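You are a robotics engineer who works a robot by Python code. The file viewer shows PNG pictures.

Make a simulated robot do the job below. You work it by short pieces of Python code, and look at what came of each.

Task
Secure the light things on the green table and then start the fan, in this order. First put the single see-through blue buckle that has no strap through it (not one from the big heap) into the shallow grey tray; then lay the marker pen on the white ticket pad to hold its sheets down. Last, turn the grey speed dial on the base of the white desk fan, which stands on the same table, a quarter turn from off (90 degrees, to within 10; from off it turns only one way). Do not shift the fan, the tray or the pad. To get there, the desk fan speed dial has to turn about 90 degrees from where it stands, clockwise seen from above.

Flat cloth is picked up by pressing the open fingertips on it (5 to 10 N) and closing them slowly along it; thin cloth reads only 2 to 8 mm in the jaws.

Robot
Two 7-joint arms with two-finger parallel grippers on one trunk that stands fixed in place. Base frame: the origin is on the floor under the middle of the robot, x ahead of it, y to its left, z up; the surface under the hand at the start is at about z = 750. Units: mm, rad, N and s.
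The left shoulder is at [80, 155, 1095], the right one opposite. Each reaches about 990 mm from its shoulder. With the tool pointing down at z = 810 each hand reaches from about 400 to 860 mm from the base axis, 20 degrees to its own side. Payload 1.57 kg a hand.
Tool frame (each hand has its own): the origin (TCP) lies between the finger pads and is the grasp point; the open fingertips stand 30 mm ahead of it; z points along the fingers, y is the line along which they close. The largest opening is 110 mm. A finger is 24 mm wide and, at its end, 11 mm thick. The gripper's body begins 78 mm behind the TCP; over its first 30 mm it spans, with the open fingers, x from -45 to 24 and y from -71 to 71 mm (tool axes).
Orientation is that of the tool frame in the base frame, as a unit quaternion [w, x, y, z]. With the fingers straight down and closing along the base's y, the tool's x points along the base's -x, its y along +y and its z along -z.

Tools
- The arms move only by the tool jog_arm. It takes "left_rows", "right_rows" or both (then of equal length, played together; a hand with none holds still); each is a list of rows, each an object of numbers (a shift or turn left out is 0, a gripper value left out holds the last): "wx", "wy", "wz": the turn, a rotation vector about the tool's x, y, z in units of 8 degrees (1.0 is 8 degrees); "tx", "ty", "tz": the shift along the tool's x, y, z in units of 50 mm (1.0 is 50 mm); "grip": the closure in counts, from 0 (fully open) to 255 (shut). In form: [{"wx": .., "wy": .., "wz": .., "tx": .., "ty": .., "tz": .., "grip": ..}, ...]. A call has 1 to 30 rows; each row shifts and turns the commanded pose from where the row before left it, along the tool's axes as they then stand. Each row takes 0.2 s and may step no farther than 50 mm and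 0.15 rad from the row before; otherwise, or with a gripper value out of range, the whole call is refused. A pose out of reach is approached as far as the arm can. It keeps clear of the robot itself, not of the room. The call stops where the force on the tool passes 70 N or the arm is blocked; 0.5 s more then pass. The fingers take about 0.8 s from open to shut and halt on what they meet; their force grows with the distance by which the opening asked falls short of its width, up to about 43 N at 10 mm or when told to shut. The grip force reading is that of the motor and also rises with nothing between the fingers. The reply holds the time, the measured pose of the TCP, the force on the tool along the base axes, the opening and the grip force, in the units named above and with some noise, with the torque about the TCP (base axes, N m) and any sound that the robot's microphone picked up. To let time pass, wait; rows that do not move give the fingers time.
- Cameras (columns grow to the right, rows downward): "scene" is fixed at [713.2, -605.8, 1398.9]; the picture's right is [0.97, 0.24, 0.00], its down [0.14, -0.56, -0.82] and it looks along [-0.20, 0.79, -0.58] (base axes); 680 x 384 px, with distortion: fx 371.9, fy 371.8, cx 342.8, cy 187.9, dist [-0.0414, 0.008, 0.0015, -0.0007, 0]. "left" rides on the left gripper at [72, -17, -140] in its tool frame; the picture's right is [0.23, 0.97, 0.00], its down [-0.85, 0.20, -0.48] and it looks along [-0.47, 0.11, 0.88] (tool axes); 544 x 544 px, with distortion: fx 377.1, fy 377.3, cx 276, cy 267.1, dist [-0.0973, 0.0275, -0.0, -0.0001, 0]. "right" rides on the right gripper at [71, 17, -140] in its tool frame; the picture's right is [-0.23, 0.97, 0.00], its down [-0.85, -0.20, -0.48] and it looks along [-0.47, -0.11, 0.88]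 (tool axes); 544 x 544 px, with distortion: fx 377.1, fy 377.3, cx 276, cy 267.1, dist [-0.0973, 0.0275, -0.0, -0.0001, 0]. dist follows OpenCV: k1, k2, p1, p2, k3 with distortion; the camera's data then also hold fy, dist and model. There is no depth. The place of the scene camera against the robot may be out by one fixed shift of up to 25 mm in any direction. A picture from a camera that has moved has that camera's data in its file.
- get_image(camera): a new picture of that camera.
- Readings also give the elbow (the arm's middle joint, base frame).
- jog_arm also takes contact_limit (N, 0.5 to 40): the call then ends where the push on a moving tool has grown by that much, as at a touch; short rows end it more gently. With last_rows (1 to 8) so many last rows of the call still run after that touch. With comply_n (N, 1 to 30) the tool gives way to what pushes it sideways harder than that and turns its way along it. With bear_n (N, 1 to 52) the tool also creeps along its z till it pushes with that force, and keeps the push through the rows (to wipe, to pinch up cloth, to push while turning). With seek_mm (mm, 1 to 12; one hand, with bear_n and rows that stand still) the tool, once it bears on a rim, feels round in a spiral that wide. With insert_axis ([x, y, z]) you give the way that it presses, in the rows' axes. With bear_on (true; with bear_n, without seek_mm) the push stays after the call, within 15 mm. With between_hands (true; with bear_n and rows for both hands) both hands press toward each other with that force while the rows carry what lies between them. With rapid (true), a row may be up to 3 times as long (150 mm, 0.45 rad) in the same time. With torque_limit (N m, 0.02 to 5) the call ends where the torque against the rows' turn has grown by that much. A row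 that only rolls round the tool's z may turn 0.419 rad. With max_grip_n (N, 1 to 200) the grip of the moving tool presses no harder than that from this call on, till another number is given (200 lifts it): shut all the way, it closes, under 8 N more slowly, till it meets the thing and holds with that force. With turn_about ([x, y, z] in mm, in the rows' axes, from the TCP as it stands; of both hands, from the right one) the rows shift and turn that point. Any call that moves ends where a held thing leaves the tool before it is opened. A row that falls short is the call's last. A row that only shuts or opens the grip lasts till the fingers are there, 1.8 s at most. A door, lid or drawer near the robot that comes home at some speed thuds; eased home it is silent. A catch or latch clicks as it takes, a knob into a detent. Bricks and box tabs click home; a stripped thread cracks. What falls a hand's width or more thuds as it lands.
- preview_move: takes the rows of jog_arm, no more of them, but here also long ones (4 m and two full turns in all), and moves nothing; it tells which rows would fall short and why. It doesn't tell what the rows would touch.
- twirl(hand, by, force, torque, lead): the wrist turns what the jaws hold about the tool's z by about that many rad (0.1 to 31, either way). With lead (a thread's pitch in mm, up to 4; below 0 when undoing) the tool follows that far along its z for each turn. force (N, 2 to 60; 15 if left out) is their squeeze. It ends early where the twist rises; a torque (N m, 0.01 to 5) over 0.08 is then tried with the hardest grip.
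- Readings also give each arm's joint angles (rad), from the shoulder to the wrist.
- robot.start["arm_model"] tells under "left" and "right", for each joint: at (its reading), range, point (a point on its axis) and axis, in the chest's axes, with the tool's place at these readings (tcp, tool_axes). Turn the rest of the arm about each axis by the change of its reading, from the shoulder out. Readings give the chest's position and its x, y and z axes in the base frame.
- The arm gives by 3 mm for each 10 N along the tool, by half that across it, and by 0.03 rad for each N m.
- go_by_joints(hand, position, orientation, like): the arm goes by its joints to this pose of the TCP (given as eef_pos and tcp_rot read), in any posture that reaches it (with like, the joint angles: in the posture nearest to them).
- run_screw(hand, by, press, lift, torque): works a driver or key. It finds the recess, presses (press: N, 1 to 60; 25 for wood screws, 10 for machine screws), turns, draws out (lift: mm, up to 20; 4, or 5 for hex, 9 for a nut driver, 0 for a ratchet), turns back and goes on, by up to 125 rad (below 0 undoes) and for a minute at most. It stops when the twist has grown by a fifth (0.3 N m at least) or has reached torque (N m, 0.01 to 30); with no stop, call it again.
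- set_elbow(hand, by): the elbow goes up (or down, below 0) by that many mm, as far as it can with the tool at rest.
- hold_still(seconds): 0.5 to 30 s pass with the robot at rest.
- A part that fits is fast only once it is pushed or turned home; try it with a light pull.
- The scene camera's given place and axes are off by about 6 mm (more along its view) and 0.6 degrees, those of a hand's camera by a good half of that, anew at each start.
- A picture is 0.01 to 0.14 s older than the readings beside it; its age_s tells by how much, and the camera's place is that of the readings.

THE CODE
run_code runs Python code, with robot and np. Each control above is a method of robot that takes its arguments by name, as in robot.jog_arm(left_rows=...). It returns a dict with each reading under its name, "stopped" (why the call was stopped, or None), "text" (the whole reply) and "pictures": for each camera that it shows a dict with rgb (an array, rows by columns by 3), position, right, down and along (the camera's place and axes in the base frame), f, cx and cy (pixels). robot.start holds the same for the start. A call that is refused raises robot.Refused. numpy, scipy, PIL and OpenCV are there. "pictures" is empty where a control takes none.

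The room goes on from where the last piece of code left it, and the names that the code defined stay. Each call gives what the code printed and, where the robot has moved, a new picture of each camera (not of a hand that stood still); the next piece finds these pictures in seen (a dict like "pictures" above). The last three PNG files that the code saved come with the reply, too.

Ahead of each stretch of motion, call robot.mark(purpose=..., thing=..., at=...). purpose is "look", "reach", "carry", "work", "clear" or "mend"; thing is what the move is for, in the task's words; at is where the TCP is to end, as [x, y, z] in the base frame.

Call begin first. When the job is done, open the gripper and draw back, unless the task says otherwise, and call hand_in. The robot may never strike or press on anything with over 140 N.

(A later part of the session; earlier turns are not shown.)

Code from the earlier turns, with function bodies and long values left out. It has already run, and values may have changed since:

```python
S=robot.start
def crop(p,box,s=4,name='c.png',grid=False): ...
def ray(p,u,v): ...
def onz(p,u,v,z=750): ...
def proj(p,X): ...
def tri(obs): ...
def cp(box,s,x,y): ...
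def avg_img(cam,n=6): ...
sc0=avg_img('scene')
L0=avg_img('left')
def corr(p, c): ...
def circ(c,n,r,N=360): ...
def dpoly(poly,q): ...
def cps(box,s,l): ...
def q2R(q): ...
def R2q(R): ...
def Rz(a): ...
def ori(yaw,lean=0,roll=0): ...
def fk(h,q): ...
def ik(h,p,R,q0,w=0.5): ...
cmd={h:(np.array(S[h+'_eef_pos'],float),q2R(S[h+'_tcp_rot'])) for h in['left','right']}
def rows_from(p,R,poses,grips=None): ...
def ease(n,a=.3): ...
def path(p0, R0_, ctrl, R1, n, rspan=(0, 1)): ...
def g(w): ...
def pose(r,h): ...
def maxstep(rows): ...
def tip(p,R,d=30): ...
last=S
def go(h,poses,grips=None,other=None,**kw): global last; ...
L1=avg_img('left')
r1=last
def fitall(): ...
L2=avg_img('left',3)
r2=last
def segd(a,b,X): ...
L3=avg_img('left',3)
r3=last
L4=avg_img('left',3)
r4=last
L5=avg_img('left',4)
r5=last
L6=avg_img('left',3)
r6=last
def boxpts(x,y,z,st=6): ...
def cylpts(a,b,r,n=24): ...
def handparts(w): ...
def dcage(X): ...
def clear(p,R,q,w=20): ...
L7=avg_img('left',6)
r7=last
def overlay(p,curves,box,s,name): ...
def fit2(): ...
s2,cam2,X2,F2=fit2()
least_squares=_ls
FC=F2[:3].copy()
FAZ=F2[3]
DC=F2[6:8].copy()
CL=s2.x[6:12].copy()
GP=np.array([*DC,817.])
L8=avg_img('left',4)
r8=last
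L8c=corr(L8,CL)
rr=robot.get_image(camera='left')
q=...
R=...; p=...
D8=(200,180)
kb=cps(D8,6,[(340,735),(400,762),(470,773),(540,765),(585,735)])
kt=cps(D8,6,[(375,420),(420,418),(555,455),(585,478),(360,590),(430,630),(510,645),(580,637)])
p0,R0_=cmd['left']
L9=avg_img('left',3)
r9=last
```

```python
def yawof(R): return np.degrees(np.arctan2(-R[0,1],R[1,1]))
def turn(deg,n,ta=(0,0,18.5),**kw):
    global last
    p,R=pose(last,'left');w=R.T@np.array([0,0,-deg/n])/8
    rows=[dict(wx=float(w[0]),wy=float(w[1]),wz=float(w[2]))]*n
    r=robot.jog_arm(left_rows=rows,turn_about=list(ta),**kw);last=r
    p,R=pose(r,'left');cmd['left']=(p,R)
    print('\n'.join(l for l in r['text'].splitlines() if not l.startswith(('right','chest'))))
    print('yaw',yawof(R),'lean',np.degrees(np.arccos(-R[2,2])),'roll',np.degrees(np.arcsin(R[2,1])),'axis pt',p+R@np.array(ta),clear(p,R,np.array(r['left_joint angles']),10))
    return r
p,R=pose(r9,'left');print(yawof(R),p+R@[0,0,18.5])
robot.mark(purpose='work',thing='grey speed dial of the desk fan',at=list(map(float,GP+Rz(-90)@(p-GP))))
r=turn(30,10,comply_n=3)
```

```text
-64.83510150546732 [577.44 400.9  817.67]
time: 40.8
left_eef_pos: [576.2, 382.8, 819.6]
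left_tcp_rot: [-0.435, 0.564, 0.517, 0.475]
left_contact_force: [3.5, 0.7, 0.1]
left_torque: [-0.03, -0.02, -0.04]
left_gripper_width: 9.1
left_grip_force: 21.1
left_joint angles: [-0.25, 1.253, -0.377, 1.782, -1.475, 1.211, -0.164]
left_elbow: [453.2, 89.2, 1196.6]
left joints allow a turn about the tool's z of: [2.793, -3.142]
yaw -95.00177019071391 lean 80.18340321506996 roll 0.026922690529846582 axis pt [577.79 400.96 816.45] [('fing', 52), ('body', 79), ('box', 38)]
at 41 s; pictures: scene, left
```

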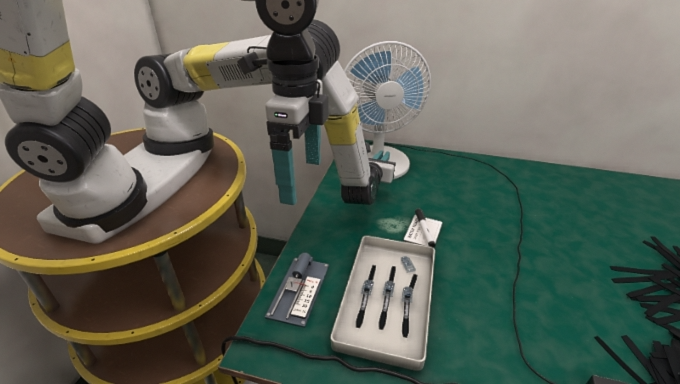

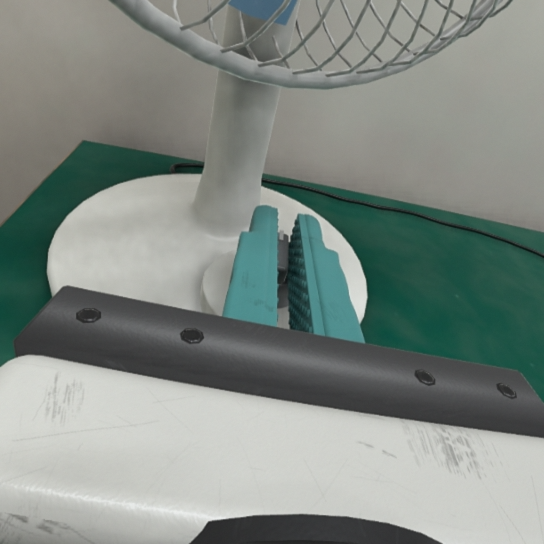

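```python
L10=avg_img('left',3);L10c=corr(L10,CL)
fn=np.array([np.cos(np.radians(FAZ)),np.sin(np.radians(FAZ)),0]);rg=circ(FC,fn,F2[5])
overlay(L10c,[rg[rg[:,2]<950],circ([*DC,F2[8]],[0,0,1],F2[9])],(30,0,544,350),2,'a.png')
p,R=pose(last,'left');c=p+R@[0,0,18.5]
seq=[(c+Rz(-a)@(p-c),Rz(-a)@R) for a in np.linspace(3,63,21)]
print(robot.preview_move(left_rows=rows_from(p,R,seq))['text'])
```

```text
every row is in reach
at 41 s; pictures: scene, a.png
```

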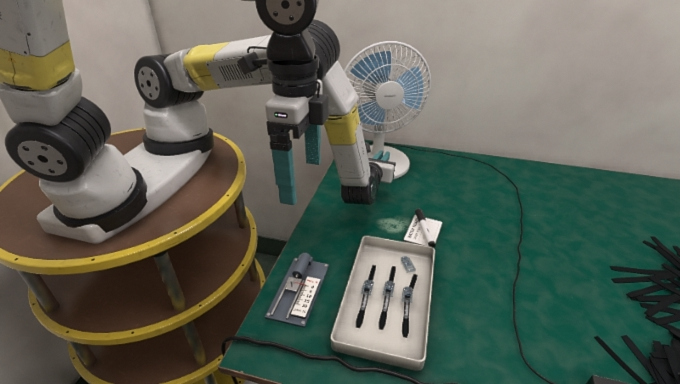

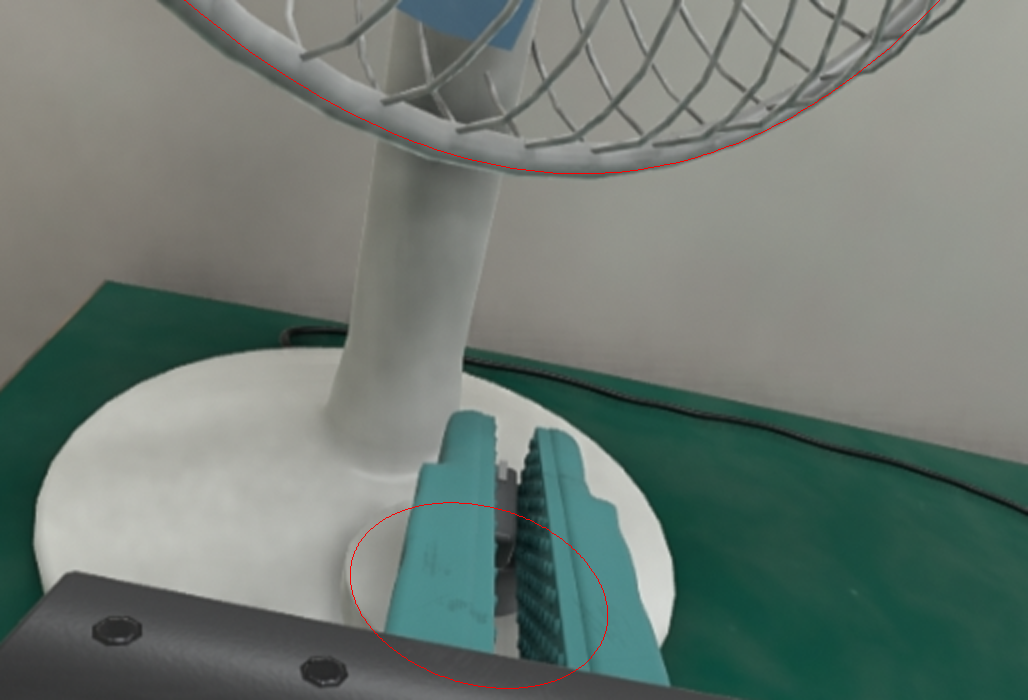

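```python
r=turn(60.5,20,comply_n=3)
```

```text
time: 45.4
left_eef_pos: [561.1, 394.4, 820.4]
left_tcp_rot: [-0.137, 0.749, 0.167, 0.627]
left_contact_force: [0.2, 0.6, 0.6]
left_torque: [0.01, 0.05, -0.01]
left_gripper_width: 9.1
left_grip_force: 20.9
left_joint angles: [-0.185, 1.41, -0.738, 2.302, -2.854, 1.66, 0.702]
left_elbow: [469.0, 115.2, 1135.3]
left joints allow a turn about the tool's z of: [4.363, -2.269]
heard: click
yaw -155.0621163943648 lean 79.81351162286572 roll 0.23999549362127184 axis pt [577.62 402.06 817.13] [('cam', 22), ('fing', 192), ('box', 39)]
at 45 s; pictures: scene, left
```

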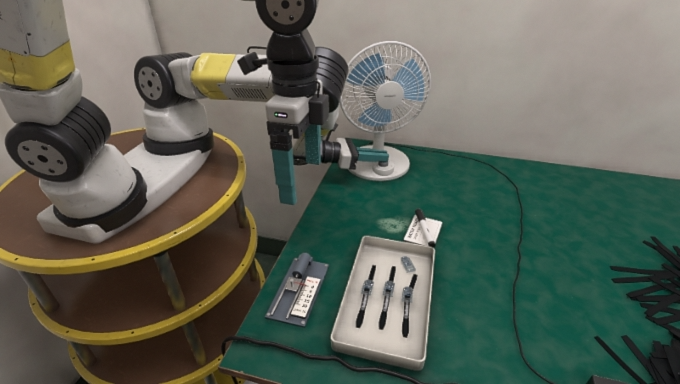

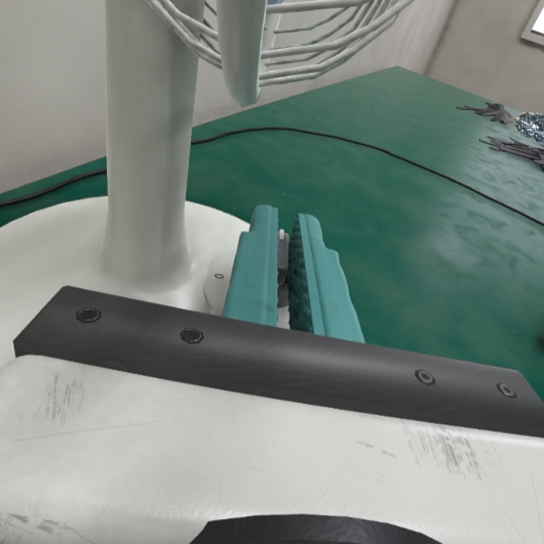

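```python
robot.mark(purpose='clear',thing='grey speed dial of the desk fan',at=list(map(float,cmd['left'][0])))
r=go('left',[cmd['left']],[g(34)])
L11=avg_img('left',3);L11c=corr(L11,CL)
crop(L11,(200,180,360,340),6,'a.png')
p0,R0_=cmd['left'];q=np.array(last['left_joint angles'])
Re=ori(-125,-62);pe=np.array([515,295,865.])
ps=path(p0,R0_,[p0+[-35,-17,14],p0+[-45,-50,22],pe],Re,12,(.22,1))
rows=rows_from(p0,R0_,ps);print(maxstep(rows),robot.preview_move(left_rows=rows)['text'])
for p_,R_ in ps:
    q,e=ik('left',p_,R_,q);P_=handparts(34)['fing']@R_.T+p_
    print(p_.round(),q,round(e,1),clear(p_,R_,q,34),round(segd(np.array([*DC,808])-[11,5,0],np.array([*DC,808])+[11,5,0],P_)-5),fk('left',q)[2][3].round())
```

```text
stopped: None | pos [561.  394.2 820.7] err [-0.1 -0.2  0.3] [-0.01 -0.   -0.16] F [0.1, -0.6, -0.1] T [0.01, 0.02, 0.02] w 34.1 0.1 elbow [469.0, 115.2, 1135.3] q [-0.187, 1.408, -0.738, 2.302, -2.854, 1.66, 0.7]
   left joints allow a turn about the tool's z of: [4.363, -2.269]
(np.float64(13.205314167031393), np.float64(4.735913941109994)) every row is in reach
[559. 393. 821.] [-0.22  1.44 -0.77  2.3  -2.83  1.64  0.75] 0.0 [('cam', 24), ('fing', 181), ('box', 40)] 10 [ 470.   99. 1126.]
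[552. 389. 824.] [-0.23  1.44 -0.77  2.33 -2.83  1.66  0.76] 0.0 [('cam', 29), ('fing', 182), ('box', 43)] 11 [ 469.   97. 1127.]
[543. 383. 828.] [-0.24  1.44 -0.76  2.36 -2.82  1.68  0.76] 0.0 [('cam', 37), ('fing', 183), ('box', 47)] 11 [ 469.   93. 1129.]
[535. 374. 832.] [-0.27  1.4  -0.73  2.41 -2.78  1.64  0.75] 0.0 [('fing', 42), ('fing', 184), ('box', 53)] 12 [ 465.   82. 1145.]
[528. 363. 837.] [-0.32  1.34 -0.7   2.45 -2.73  1.54  0.73] 0.0 [('fing', 41), ('fing', 183), ('box', 61)] 21 [ 458.   69. 1172.]
[523. 352. 841.] [-0.37  1.27 -0.66  2.47 -2.67  1.43  0.7 ] 0.0 [('fing', 41), ('fing', 181), ('box', 70)] 32 [ 448.   55. 1199.]
[520. 340. 846.] [-0.42  1.2  -0.63  2.49 -2.59  1.31  0.65] 0.0 [('fing', 42), ('fing', 179), ('fing', 74)] 44 [ 435.   43. 1227.]
[518. 328. 851.] [-0.47  1.13 -0.61  2.49 -2.5   1.18  0.59] 0.0 [('fing', 45), ('fing', 177), ('fing', 78)] 56 [ 420.   32. 1253.]
[516. 316. 856.] [-0.52  1.07 -0.59  2.47 -2.39  1.06  0.51] 0.0 [('fing', 49), ('fing', 174), ('fing', 82)] 68 [ 404.   22. 1277.]
[515. 305. 861.] [-0.57  1.03 -0.59  2.45 -2.28  0.95  0.43] 0.0 [('fing', 54), ('fing', 172), ('fing', 86)] 79 [ 389.   14. 1296.]
[515. 298. 864.] [-0.6   1.   -0.59  2.43 -2.19  0.88  0.36] 0.0 [('fing', 58), ('fing', 171), ('fing', 89)] 87 [ 379.    9. 1307.]
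[515. 295. 865.] [-0.61  0.99 -0.59  2.43 -2.16  0.85  0.33] 0.0 [('fing', 59), ('fing', 170), ('fing', 90)] 89 [ 376.    7. 1310.]
at 47 s; pictures: scene, left, a.png
```

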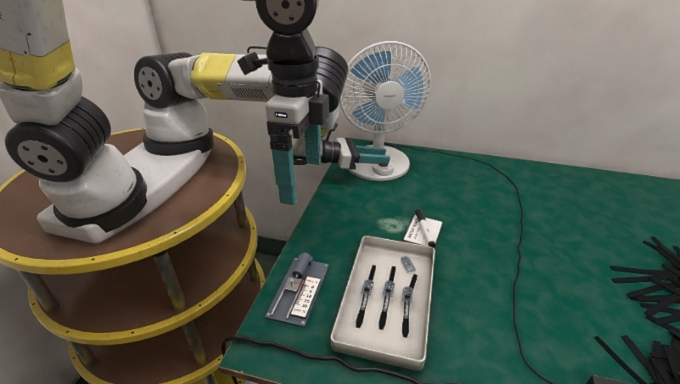

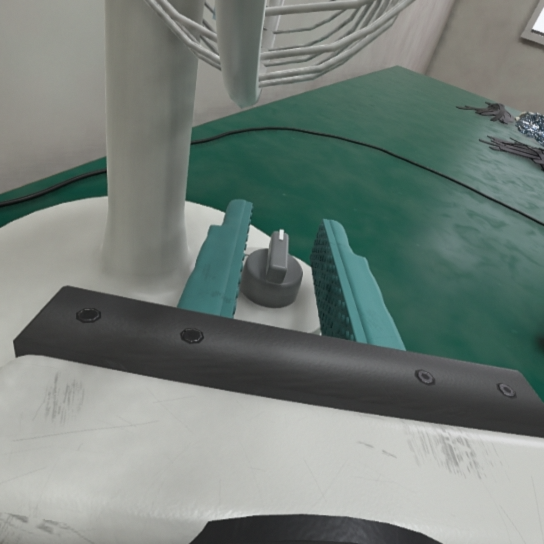

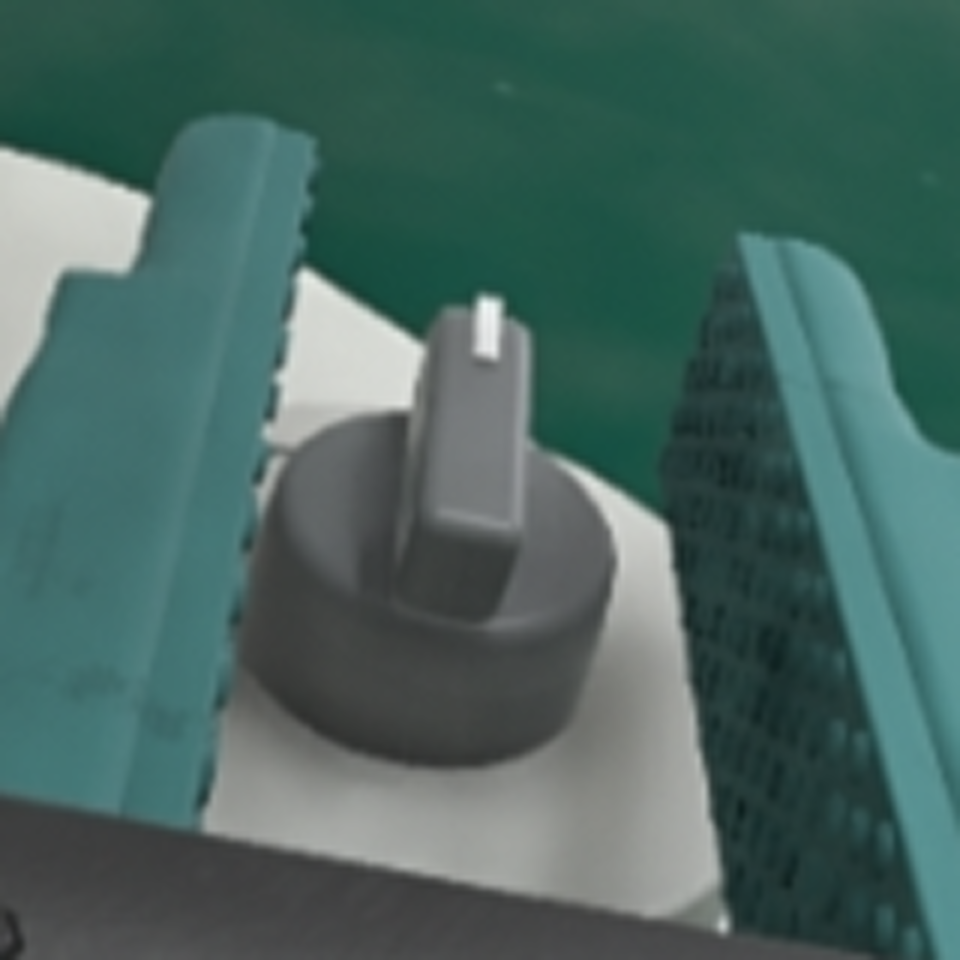

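```python
def ang(c,a,b):
    a_,b_=onz(c,*cp(D8,6,*a),812),onz(c,*cp(D8,6,*b),812);return np.degrees(np.arctan2(*(a_-b_)[1::-1])),(a_+b_)/2
print(ang(L8c,(486,528),(503,322)),ang(L11c,(468,522),(487,316)))
Jr=fk('right',last['right_joint angles'])[2]
for ye,le,pe in [(-155,-60,[525,310,870]),(-160,-55,[520,300,875]),(-150,-55,[510,310,875])]:
    q=np.array(last['left_joint angles']);Re=ori(ye,le);pe=np.array(pe,float)
    ps=path(p0,R0_,[p0+[-35,-17,14],p0+[-45,-50,22],pe],Re,10,(.22,1));o=[]
    for p_,R_ in ps:
        q,e=ik('left',p_,R_,q);el=fk('left',q)[2][3];o.append((clear(p_,R_,q,34)[0],round(segd(Jr[3],Jr[5],el[None])),round(e)))
    print(ye,le,robot.preview_move(left_rows=rows_from(p0,R0_,ps))['text'],q,o)
```

```text
(np.float64(-65.57084828161584), array([574.42, 401.98, 812.  ])) (np.float64(-156.1726366217774), array([576.25, 401.11, 812.  ]))
-155 -60 left hand would fall short: row 6, 7, 8, 9 (row 6: joint 5 at its end (1 is at the shoulder); short by 6.0 mm and 0.035 rad; no clear posture reaches the last pose from here; it does with the tool turned by [0.122, 0.052, 0.227] rad about the base axes) [ 0.92  0.93  0.69  2.54 -2.83  1.4  -0.69] [(('cam', 25), 287, 0), (('cam', 31), 284, 0), (('cam', 39), 277, 0), (('cam', 40), 255, 0), (('fing', 38), 296, 0), (('fing', 37), 312, 13), (('fing', 39), 193, 25), (('body', 37), 406, 27), (('body', 32), 555, 21), (('body', 31), 585, 18)]
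-160 -55 left hand would fall short: row 6, 7, 8, 9, 10 (row 6: joint 2, 5 at its end (1 is at the shoulder); short by 16.0 mm and 0.07 rad; no clear posture reaches the last pose from here; it does with the tool turned by [0.14, 0.052, 0.209] rad about the base axes) [ 1.2   1.04  0.96  2.54 -2.81  1.27 -1.02] [(('cam', 25), 287, 0), (('cam', 32), 284, 0), (('cam', 40), 276, 0), (('cam', 39), 261, 0), (('fing', 37), 407, 7), (('cam', 35), 407, 26), (('body', 35), 617, 42), (('body', 29), 749, 26), (('body', 25), 726, 21), (('body', 25), 666, 21)]
-150 -55 left hand would fall short: row 6, 7, 8, 9, 10 (row 6: joint 4, 5 at its end (1 is at the shoulder); short by 6.0 mm and 0.07 rad; no clear posture reaches the last pose from here; it does with the tool turned by [0.122, 0.07, 0.209] rad about the base axes) [ 1.1   1.06  0.96  2.54 -2.68  1.46 -0.91] [(('cam', 25), 287, 0), (('cam', 31), 284, 0), (('cam', 39), 276, 0), (('cam', 39), 249, 0), (('fing', 39), 311, 5), (('fing', 38), 198, 19), (('fing', 39), 385, 21), (('fing', 41), 591, 19), (('body', 39), 636, 21), (('body', 38), 645, 22)]
at 51 s; pictures: scene
```

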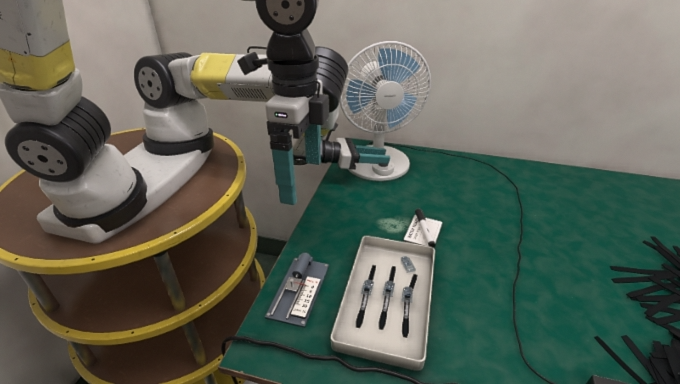

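```python
q=np.array(last['left_joint angles']);Re=ori(-122,-66);pe=np.array([535,300,862.])
ps=path(p0,R0_,[p0+[-35,-17,14],p0+[-42,-50,24],pe],Re,10,(.22,1));o=[]
for p_,R_ in ps:
    q,e=ik('left',p_,R_,q);el=fk('left',q)[2][3];P_=handparts(34)['fing']@R_.T+p_
    o.append((clear(p_,R_,q,34)[0][1],round(segd(Jr[3],Jr[5],el[None])),round(e),round(segd(np.array([*DC,808])-[11,5,0],np.array([*DC,808])+[11,5,0],P_)-5)))
pv=robot.preview_move(left_rows=rows_from(p0,R0_,ps))['text'];print(pv,o);o=np.array(o)
assert 'every row' in pv and o[:,0].min()>20 and o[:,1].min()>170 and o[:,3].min()>7
robot.mark(purpose='clear',thing='grey speed dial of the desk fan',at=list(map(float,pe)))
r=go('left',ps)
scE=avg_img('scene',4)
crop(np.hstack([sc0['rgb'][130:380,320:490],scE['rgb'][130:380,320:490]]),(0,0,340,250),4,'a.png')
```

```text
every row is in reach [(25, 287, 0, 10), (31, 284, 0, 11), (40, 274, 0, 10), (40, 243, 0, 17), (40, 214, 0, 27), (40, 191, 0, 39), (43, 176, 0, 51), (49, 165, 0, 63), (53, 160, 0, 72), (54, 159, 0, 75)]
Traceback (most recent call last):
  File "code40", line 8, in <module>
    assert 'every row' in pv and o[:,0].min()>20 and o[:,1].min()>170 and o[:,3].min()>7
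           ^^^^^^^^^^^^^^^^^^^^^^^^^^^^^^^^^^^^^^^^^^^^^^^^^^^^^^^^^^^^^^^^^^^^^^^^^^^^^
AssertionError
at 51 s; pictures: scene
```

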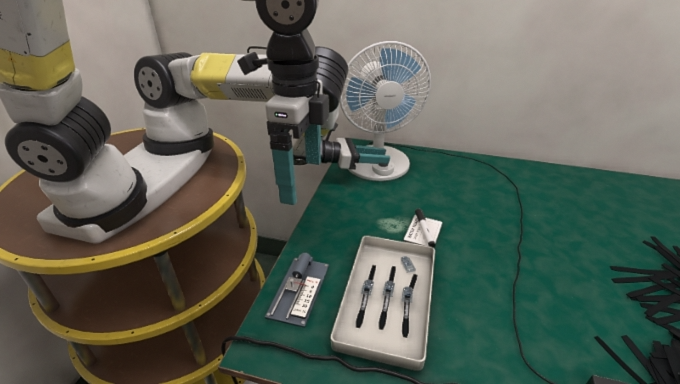

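```python
robot.mark(purpose='clear',thing='grey speed dial of the desk fan',at=list(map(float,pe)))
r=go('left',ps,[None]*4+list(np.linspace(g(42),g(80),6)))
scE=avg_img('scene',4);LE=avg_img('left',2)
crop(np.hstack([sc0['rgb'][130:380,320:490],scE['rgb'][130:380,320:490]]),(0,0,340,250),4,'a.png')
d=np.abs(sc0['rgb'].astype(int)-scE['rgb']).clip(0,80)*3
crop(d.astype(np.uint8),(250,20,520,384),3,'b.png')
crop(LE,(170,80,350,260),5,'c.png')
```

```text
stopped: None | pos [535.3 299.2 863.4] err [ 0.3 -0.8  1.4] [ 0.18  0.13 -0.39] F [0.2, -0.5, -0.6] T [-0.02, 0.0, 0.03] w 80.0 0.0 elbow [375.4, -24.1, 1286.2] q [-0.67, 1.079, -0.646, 2.342, -2.033, 0.815, 0.309]
   left joints allow a turn about the tool's z of: [4.363, -2.967]
at 53 s; pictures: scene, left, a.png, b.png, c.png
```

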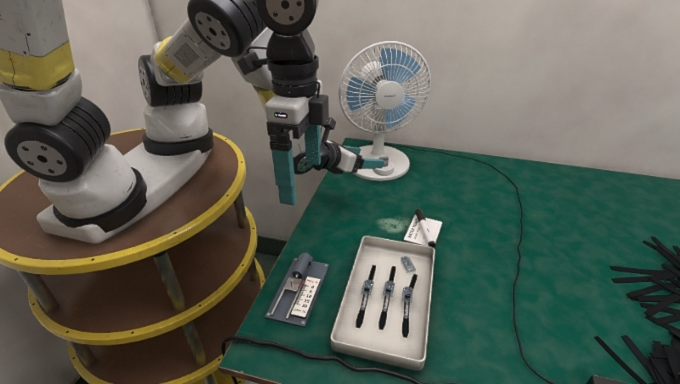

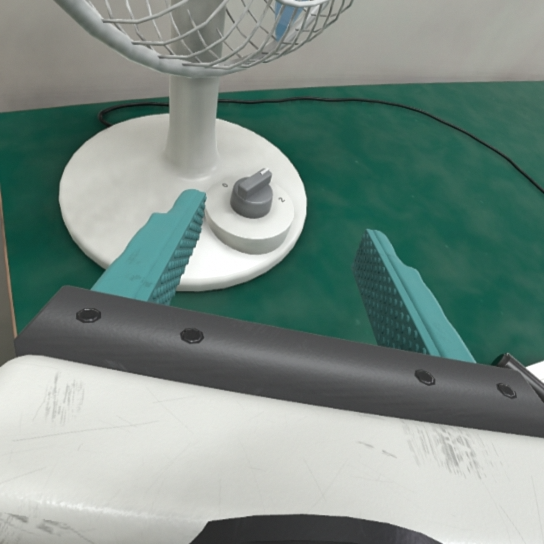

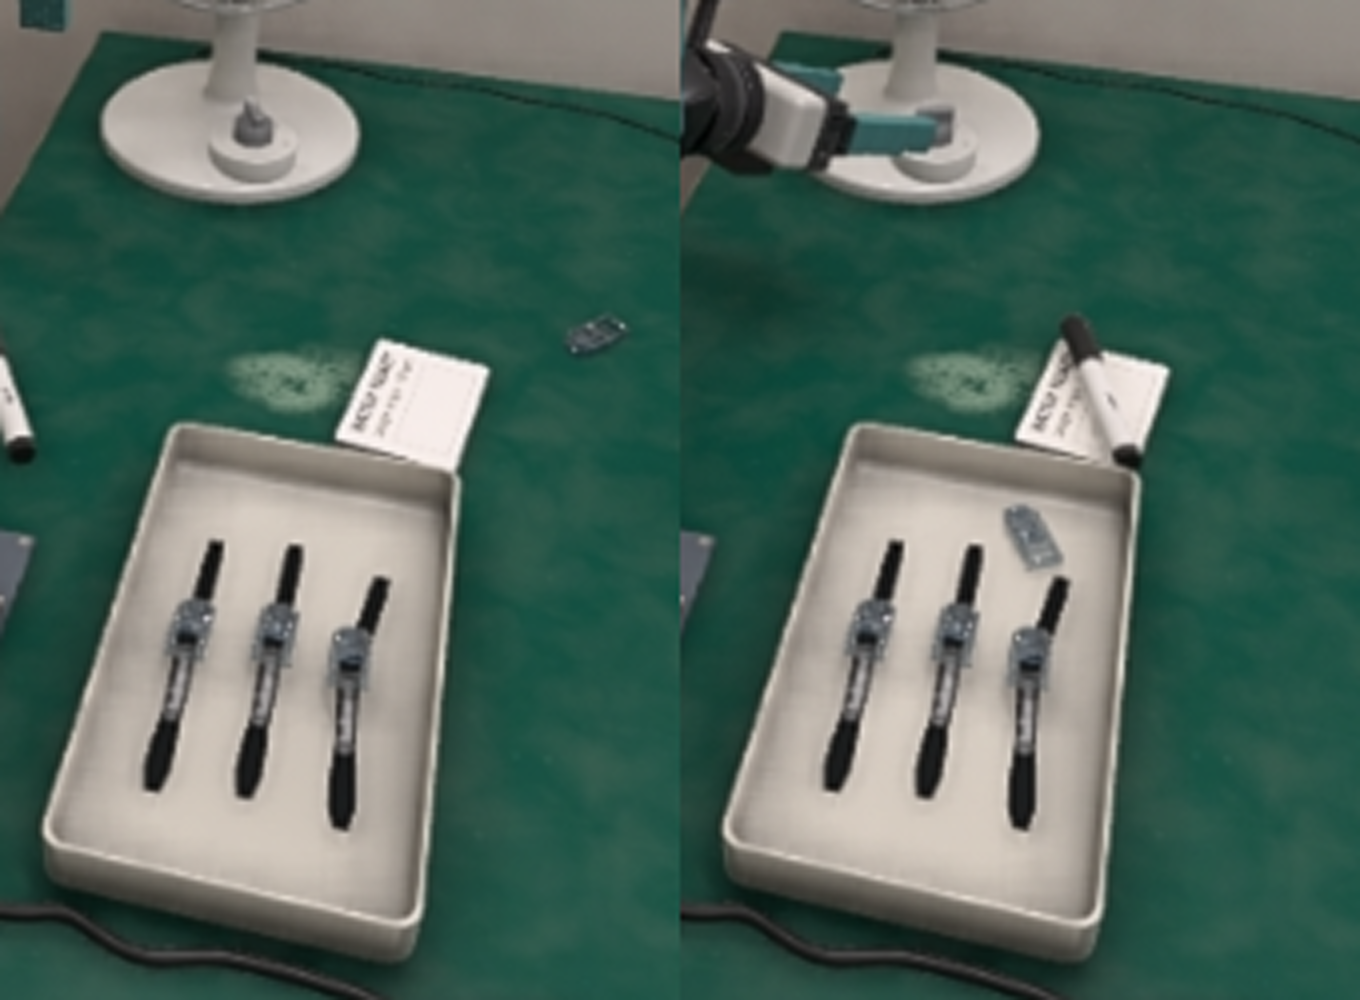

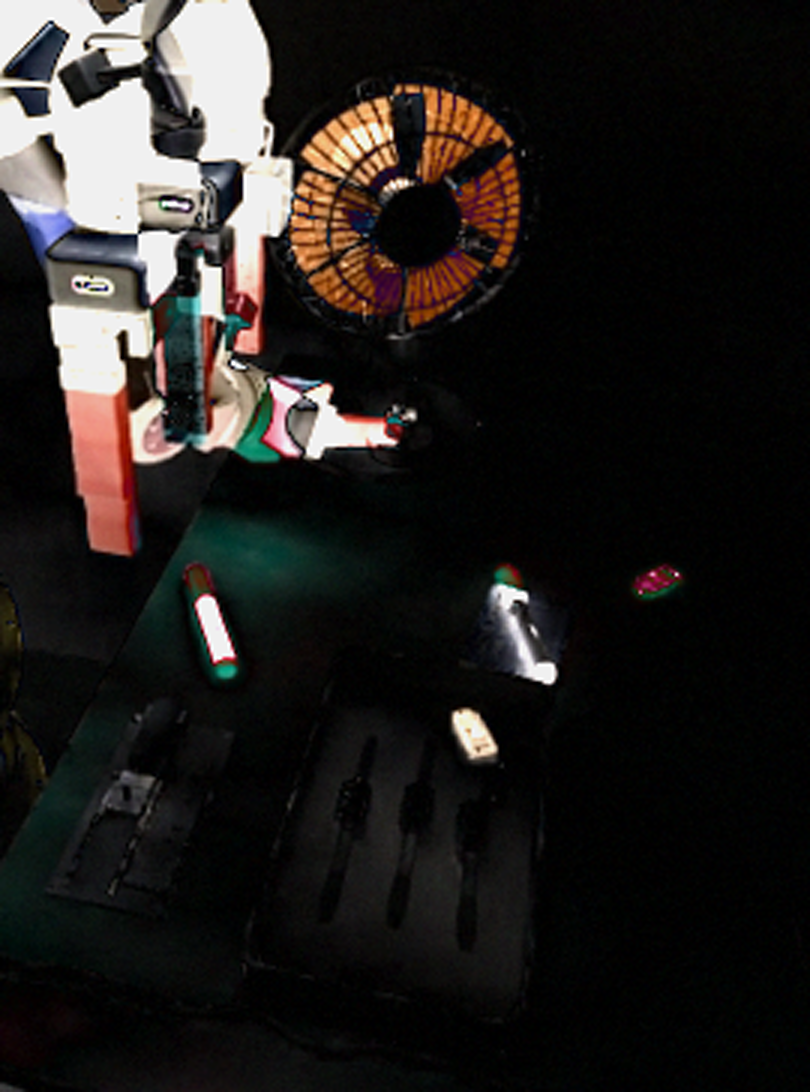

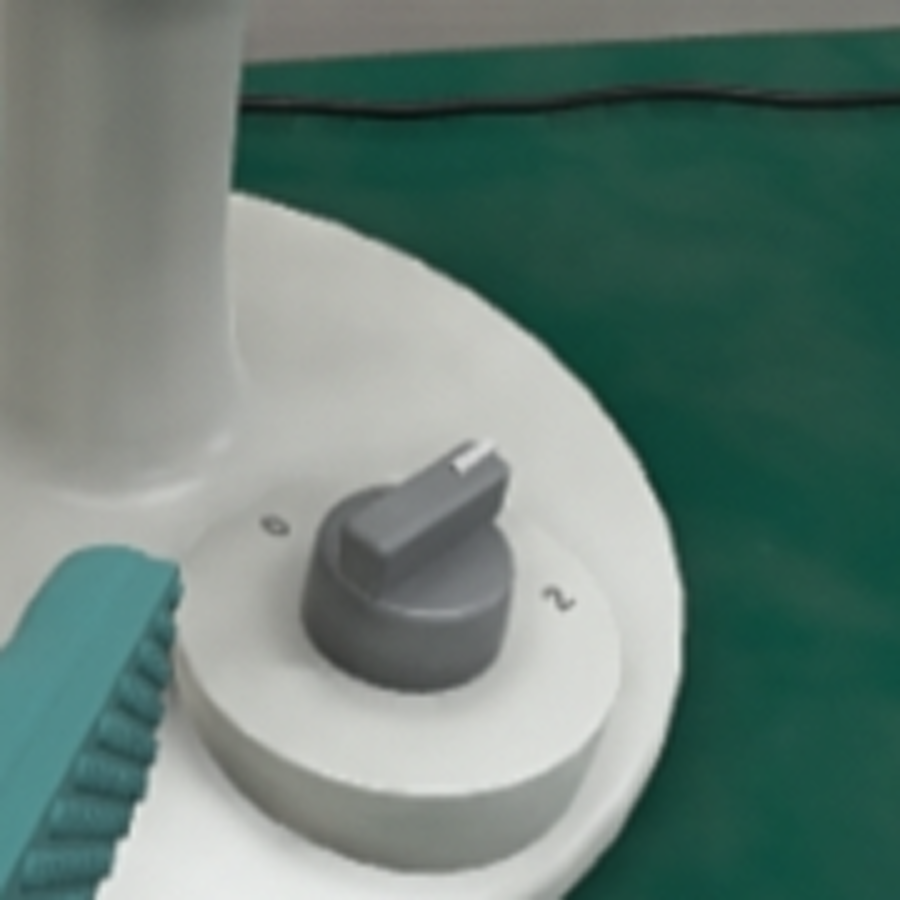

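```python
LEc=corr(LE,CL);E=(170,80)
a_,b_=onz(LEc,*cp(E,5,385,552),812),onz(LEc,*cp(E,5,508,468),812);ra=np.degrees(np.arctan2(*(b_-a_)[1::-1]));print('pointer',ra,'turn',115.3-ra)
ims=[robot.get_image(camera='scene')['pictures']['scene']['rgb'][35:140,335:440]]
for t in [.5,.7]:
    h=robot.hold_still(seconds=t);print([l for l in h['text'].splitlines() if l.startswith(('time','heard'))])
    ims.append(robot.get_image(camera='scene')['pictures']['scene']['rgb'][35:140,335:440])
crop(np.hstack(ims),(0,0,315,105),4,'a.png')
```

```text
pointer 25.51266358551556 turn 89.78733641448443
['time: 54.0']
['time: 54.7']
at 55 s; pictures: scene, a.png
```

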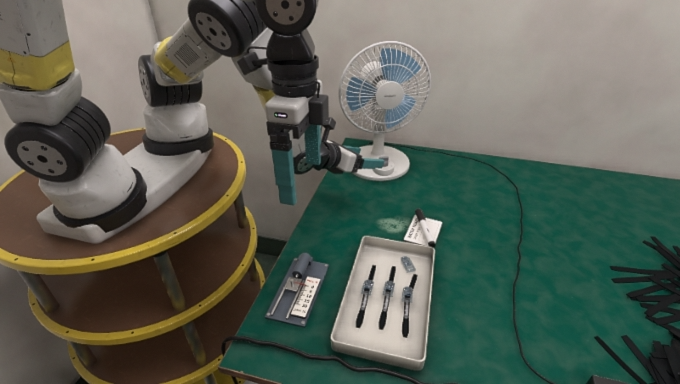

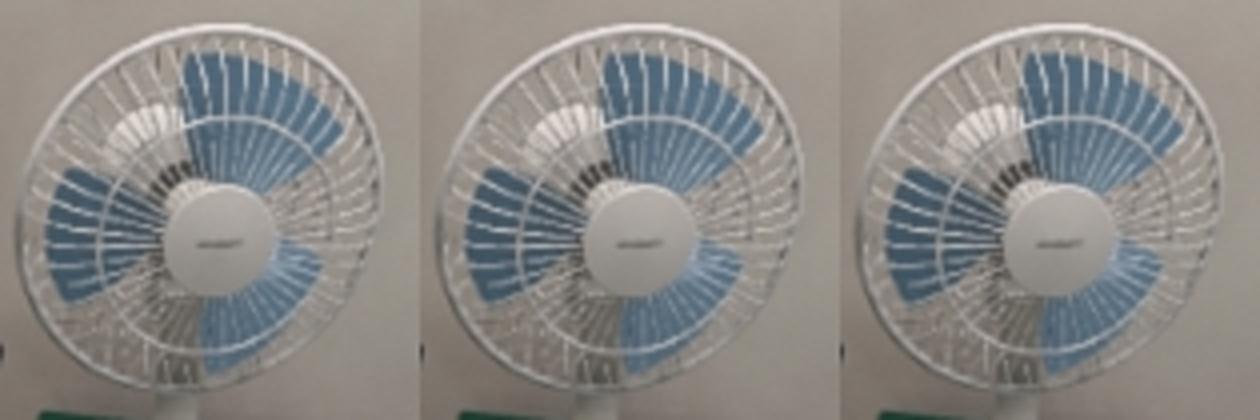

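Request:
hand_in()

```text
Handed in.
```

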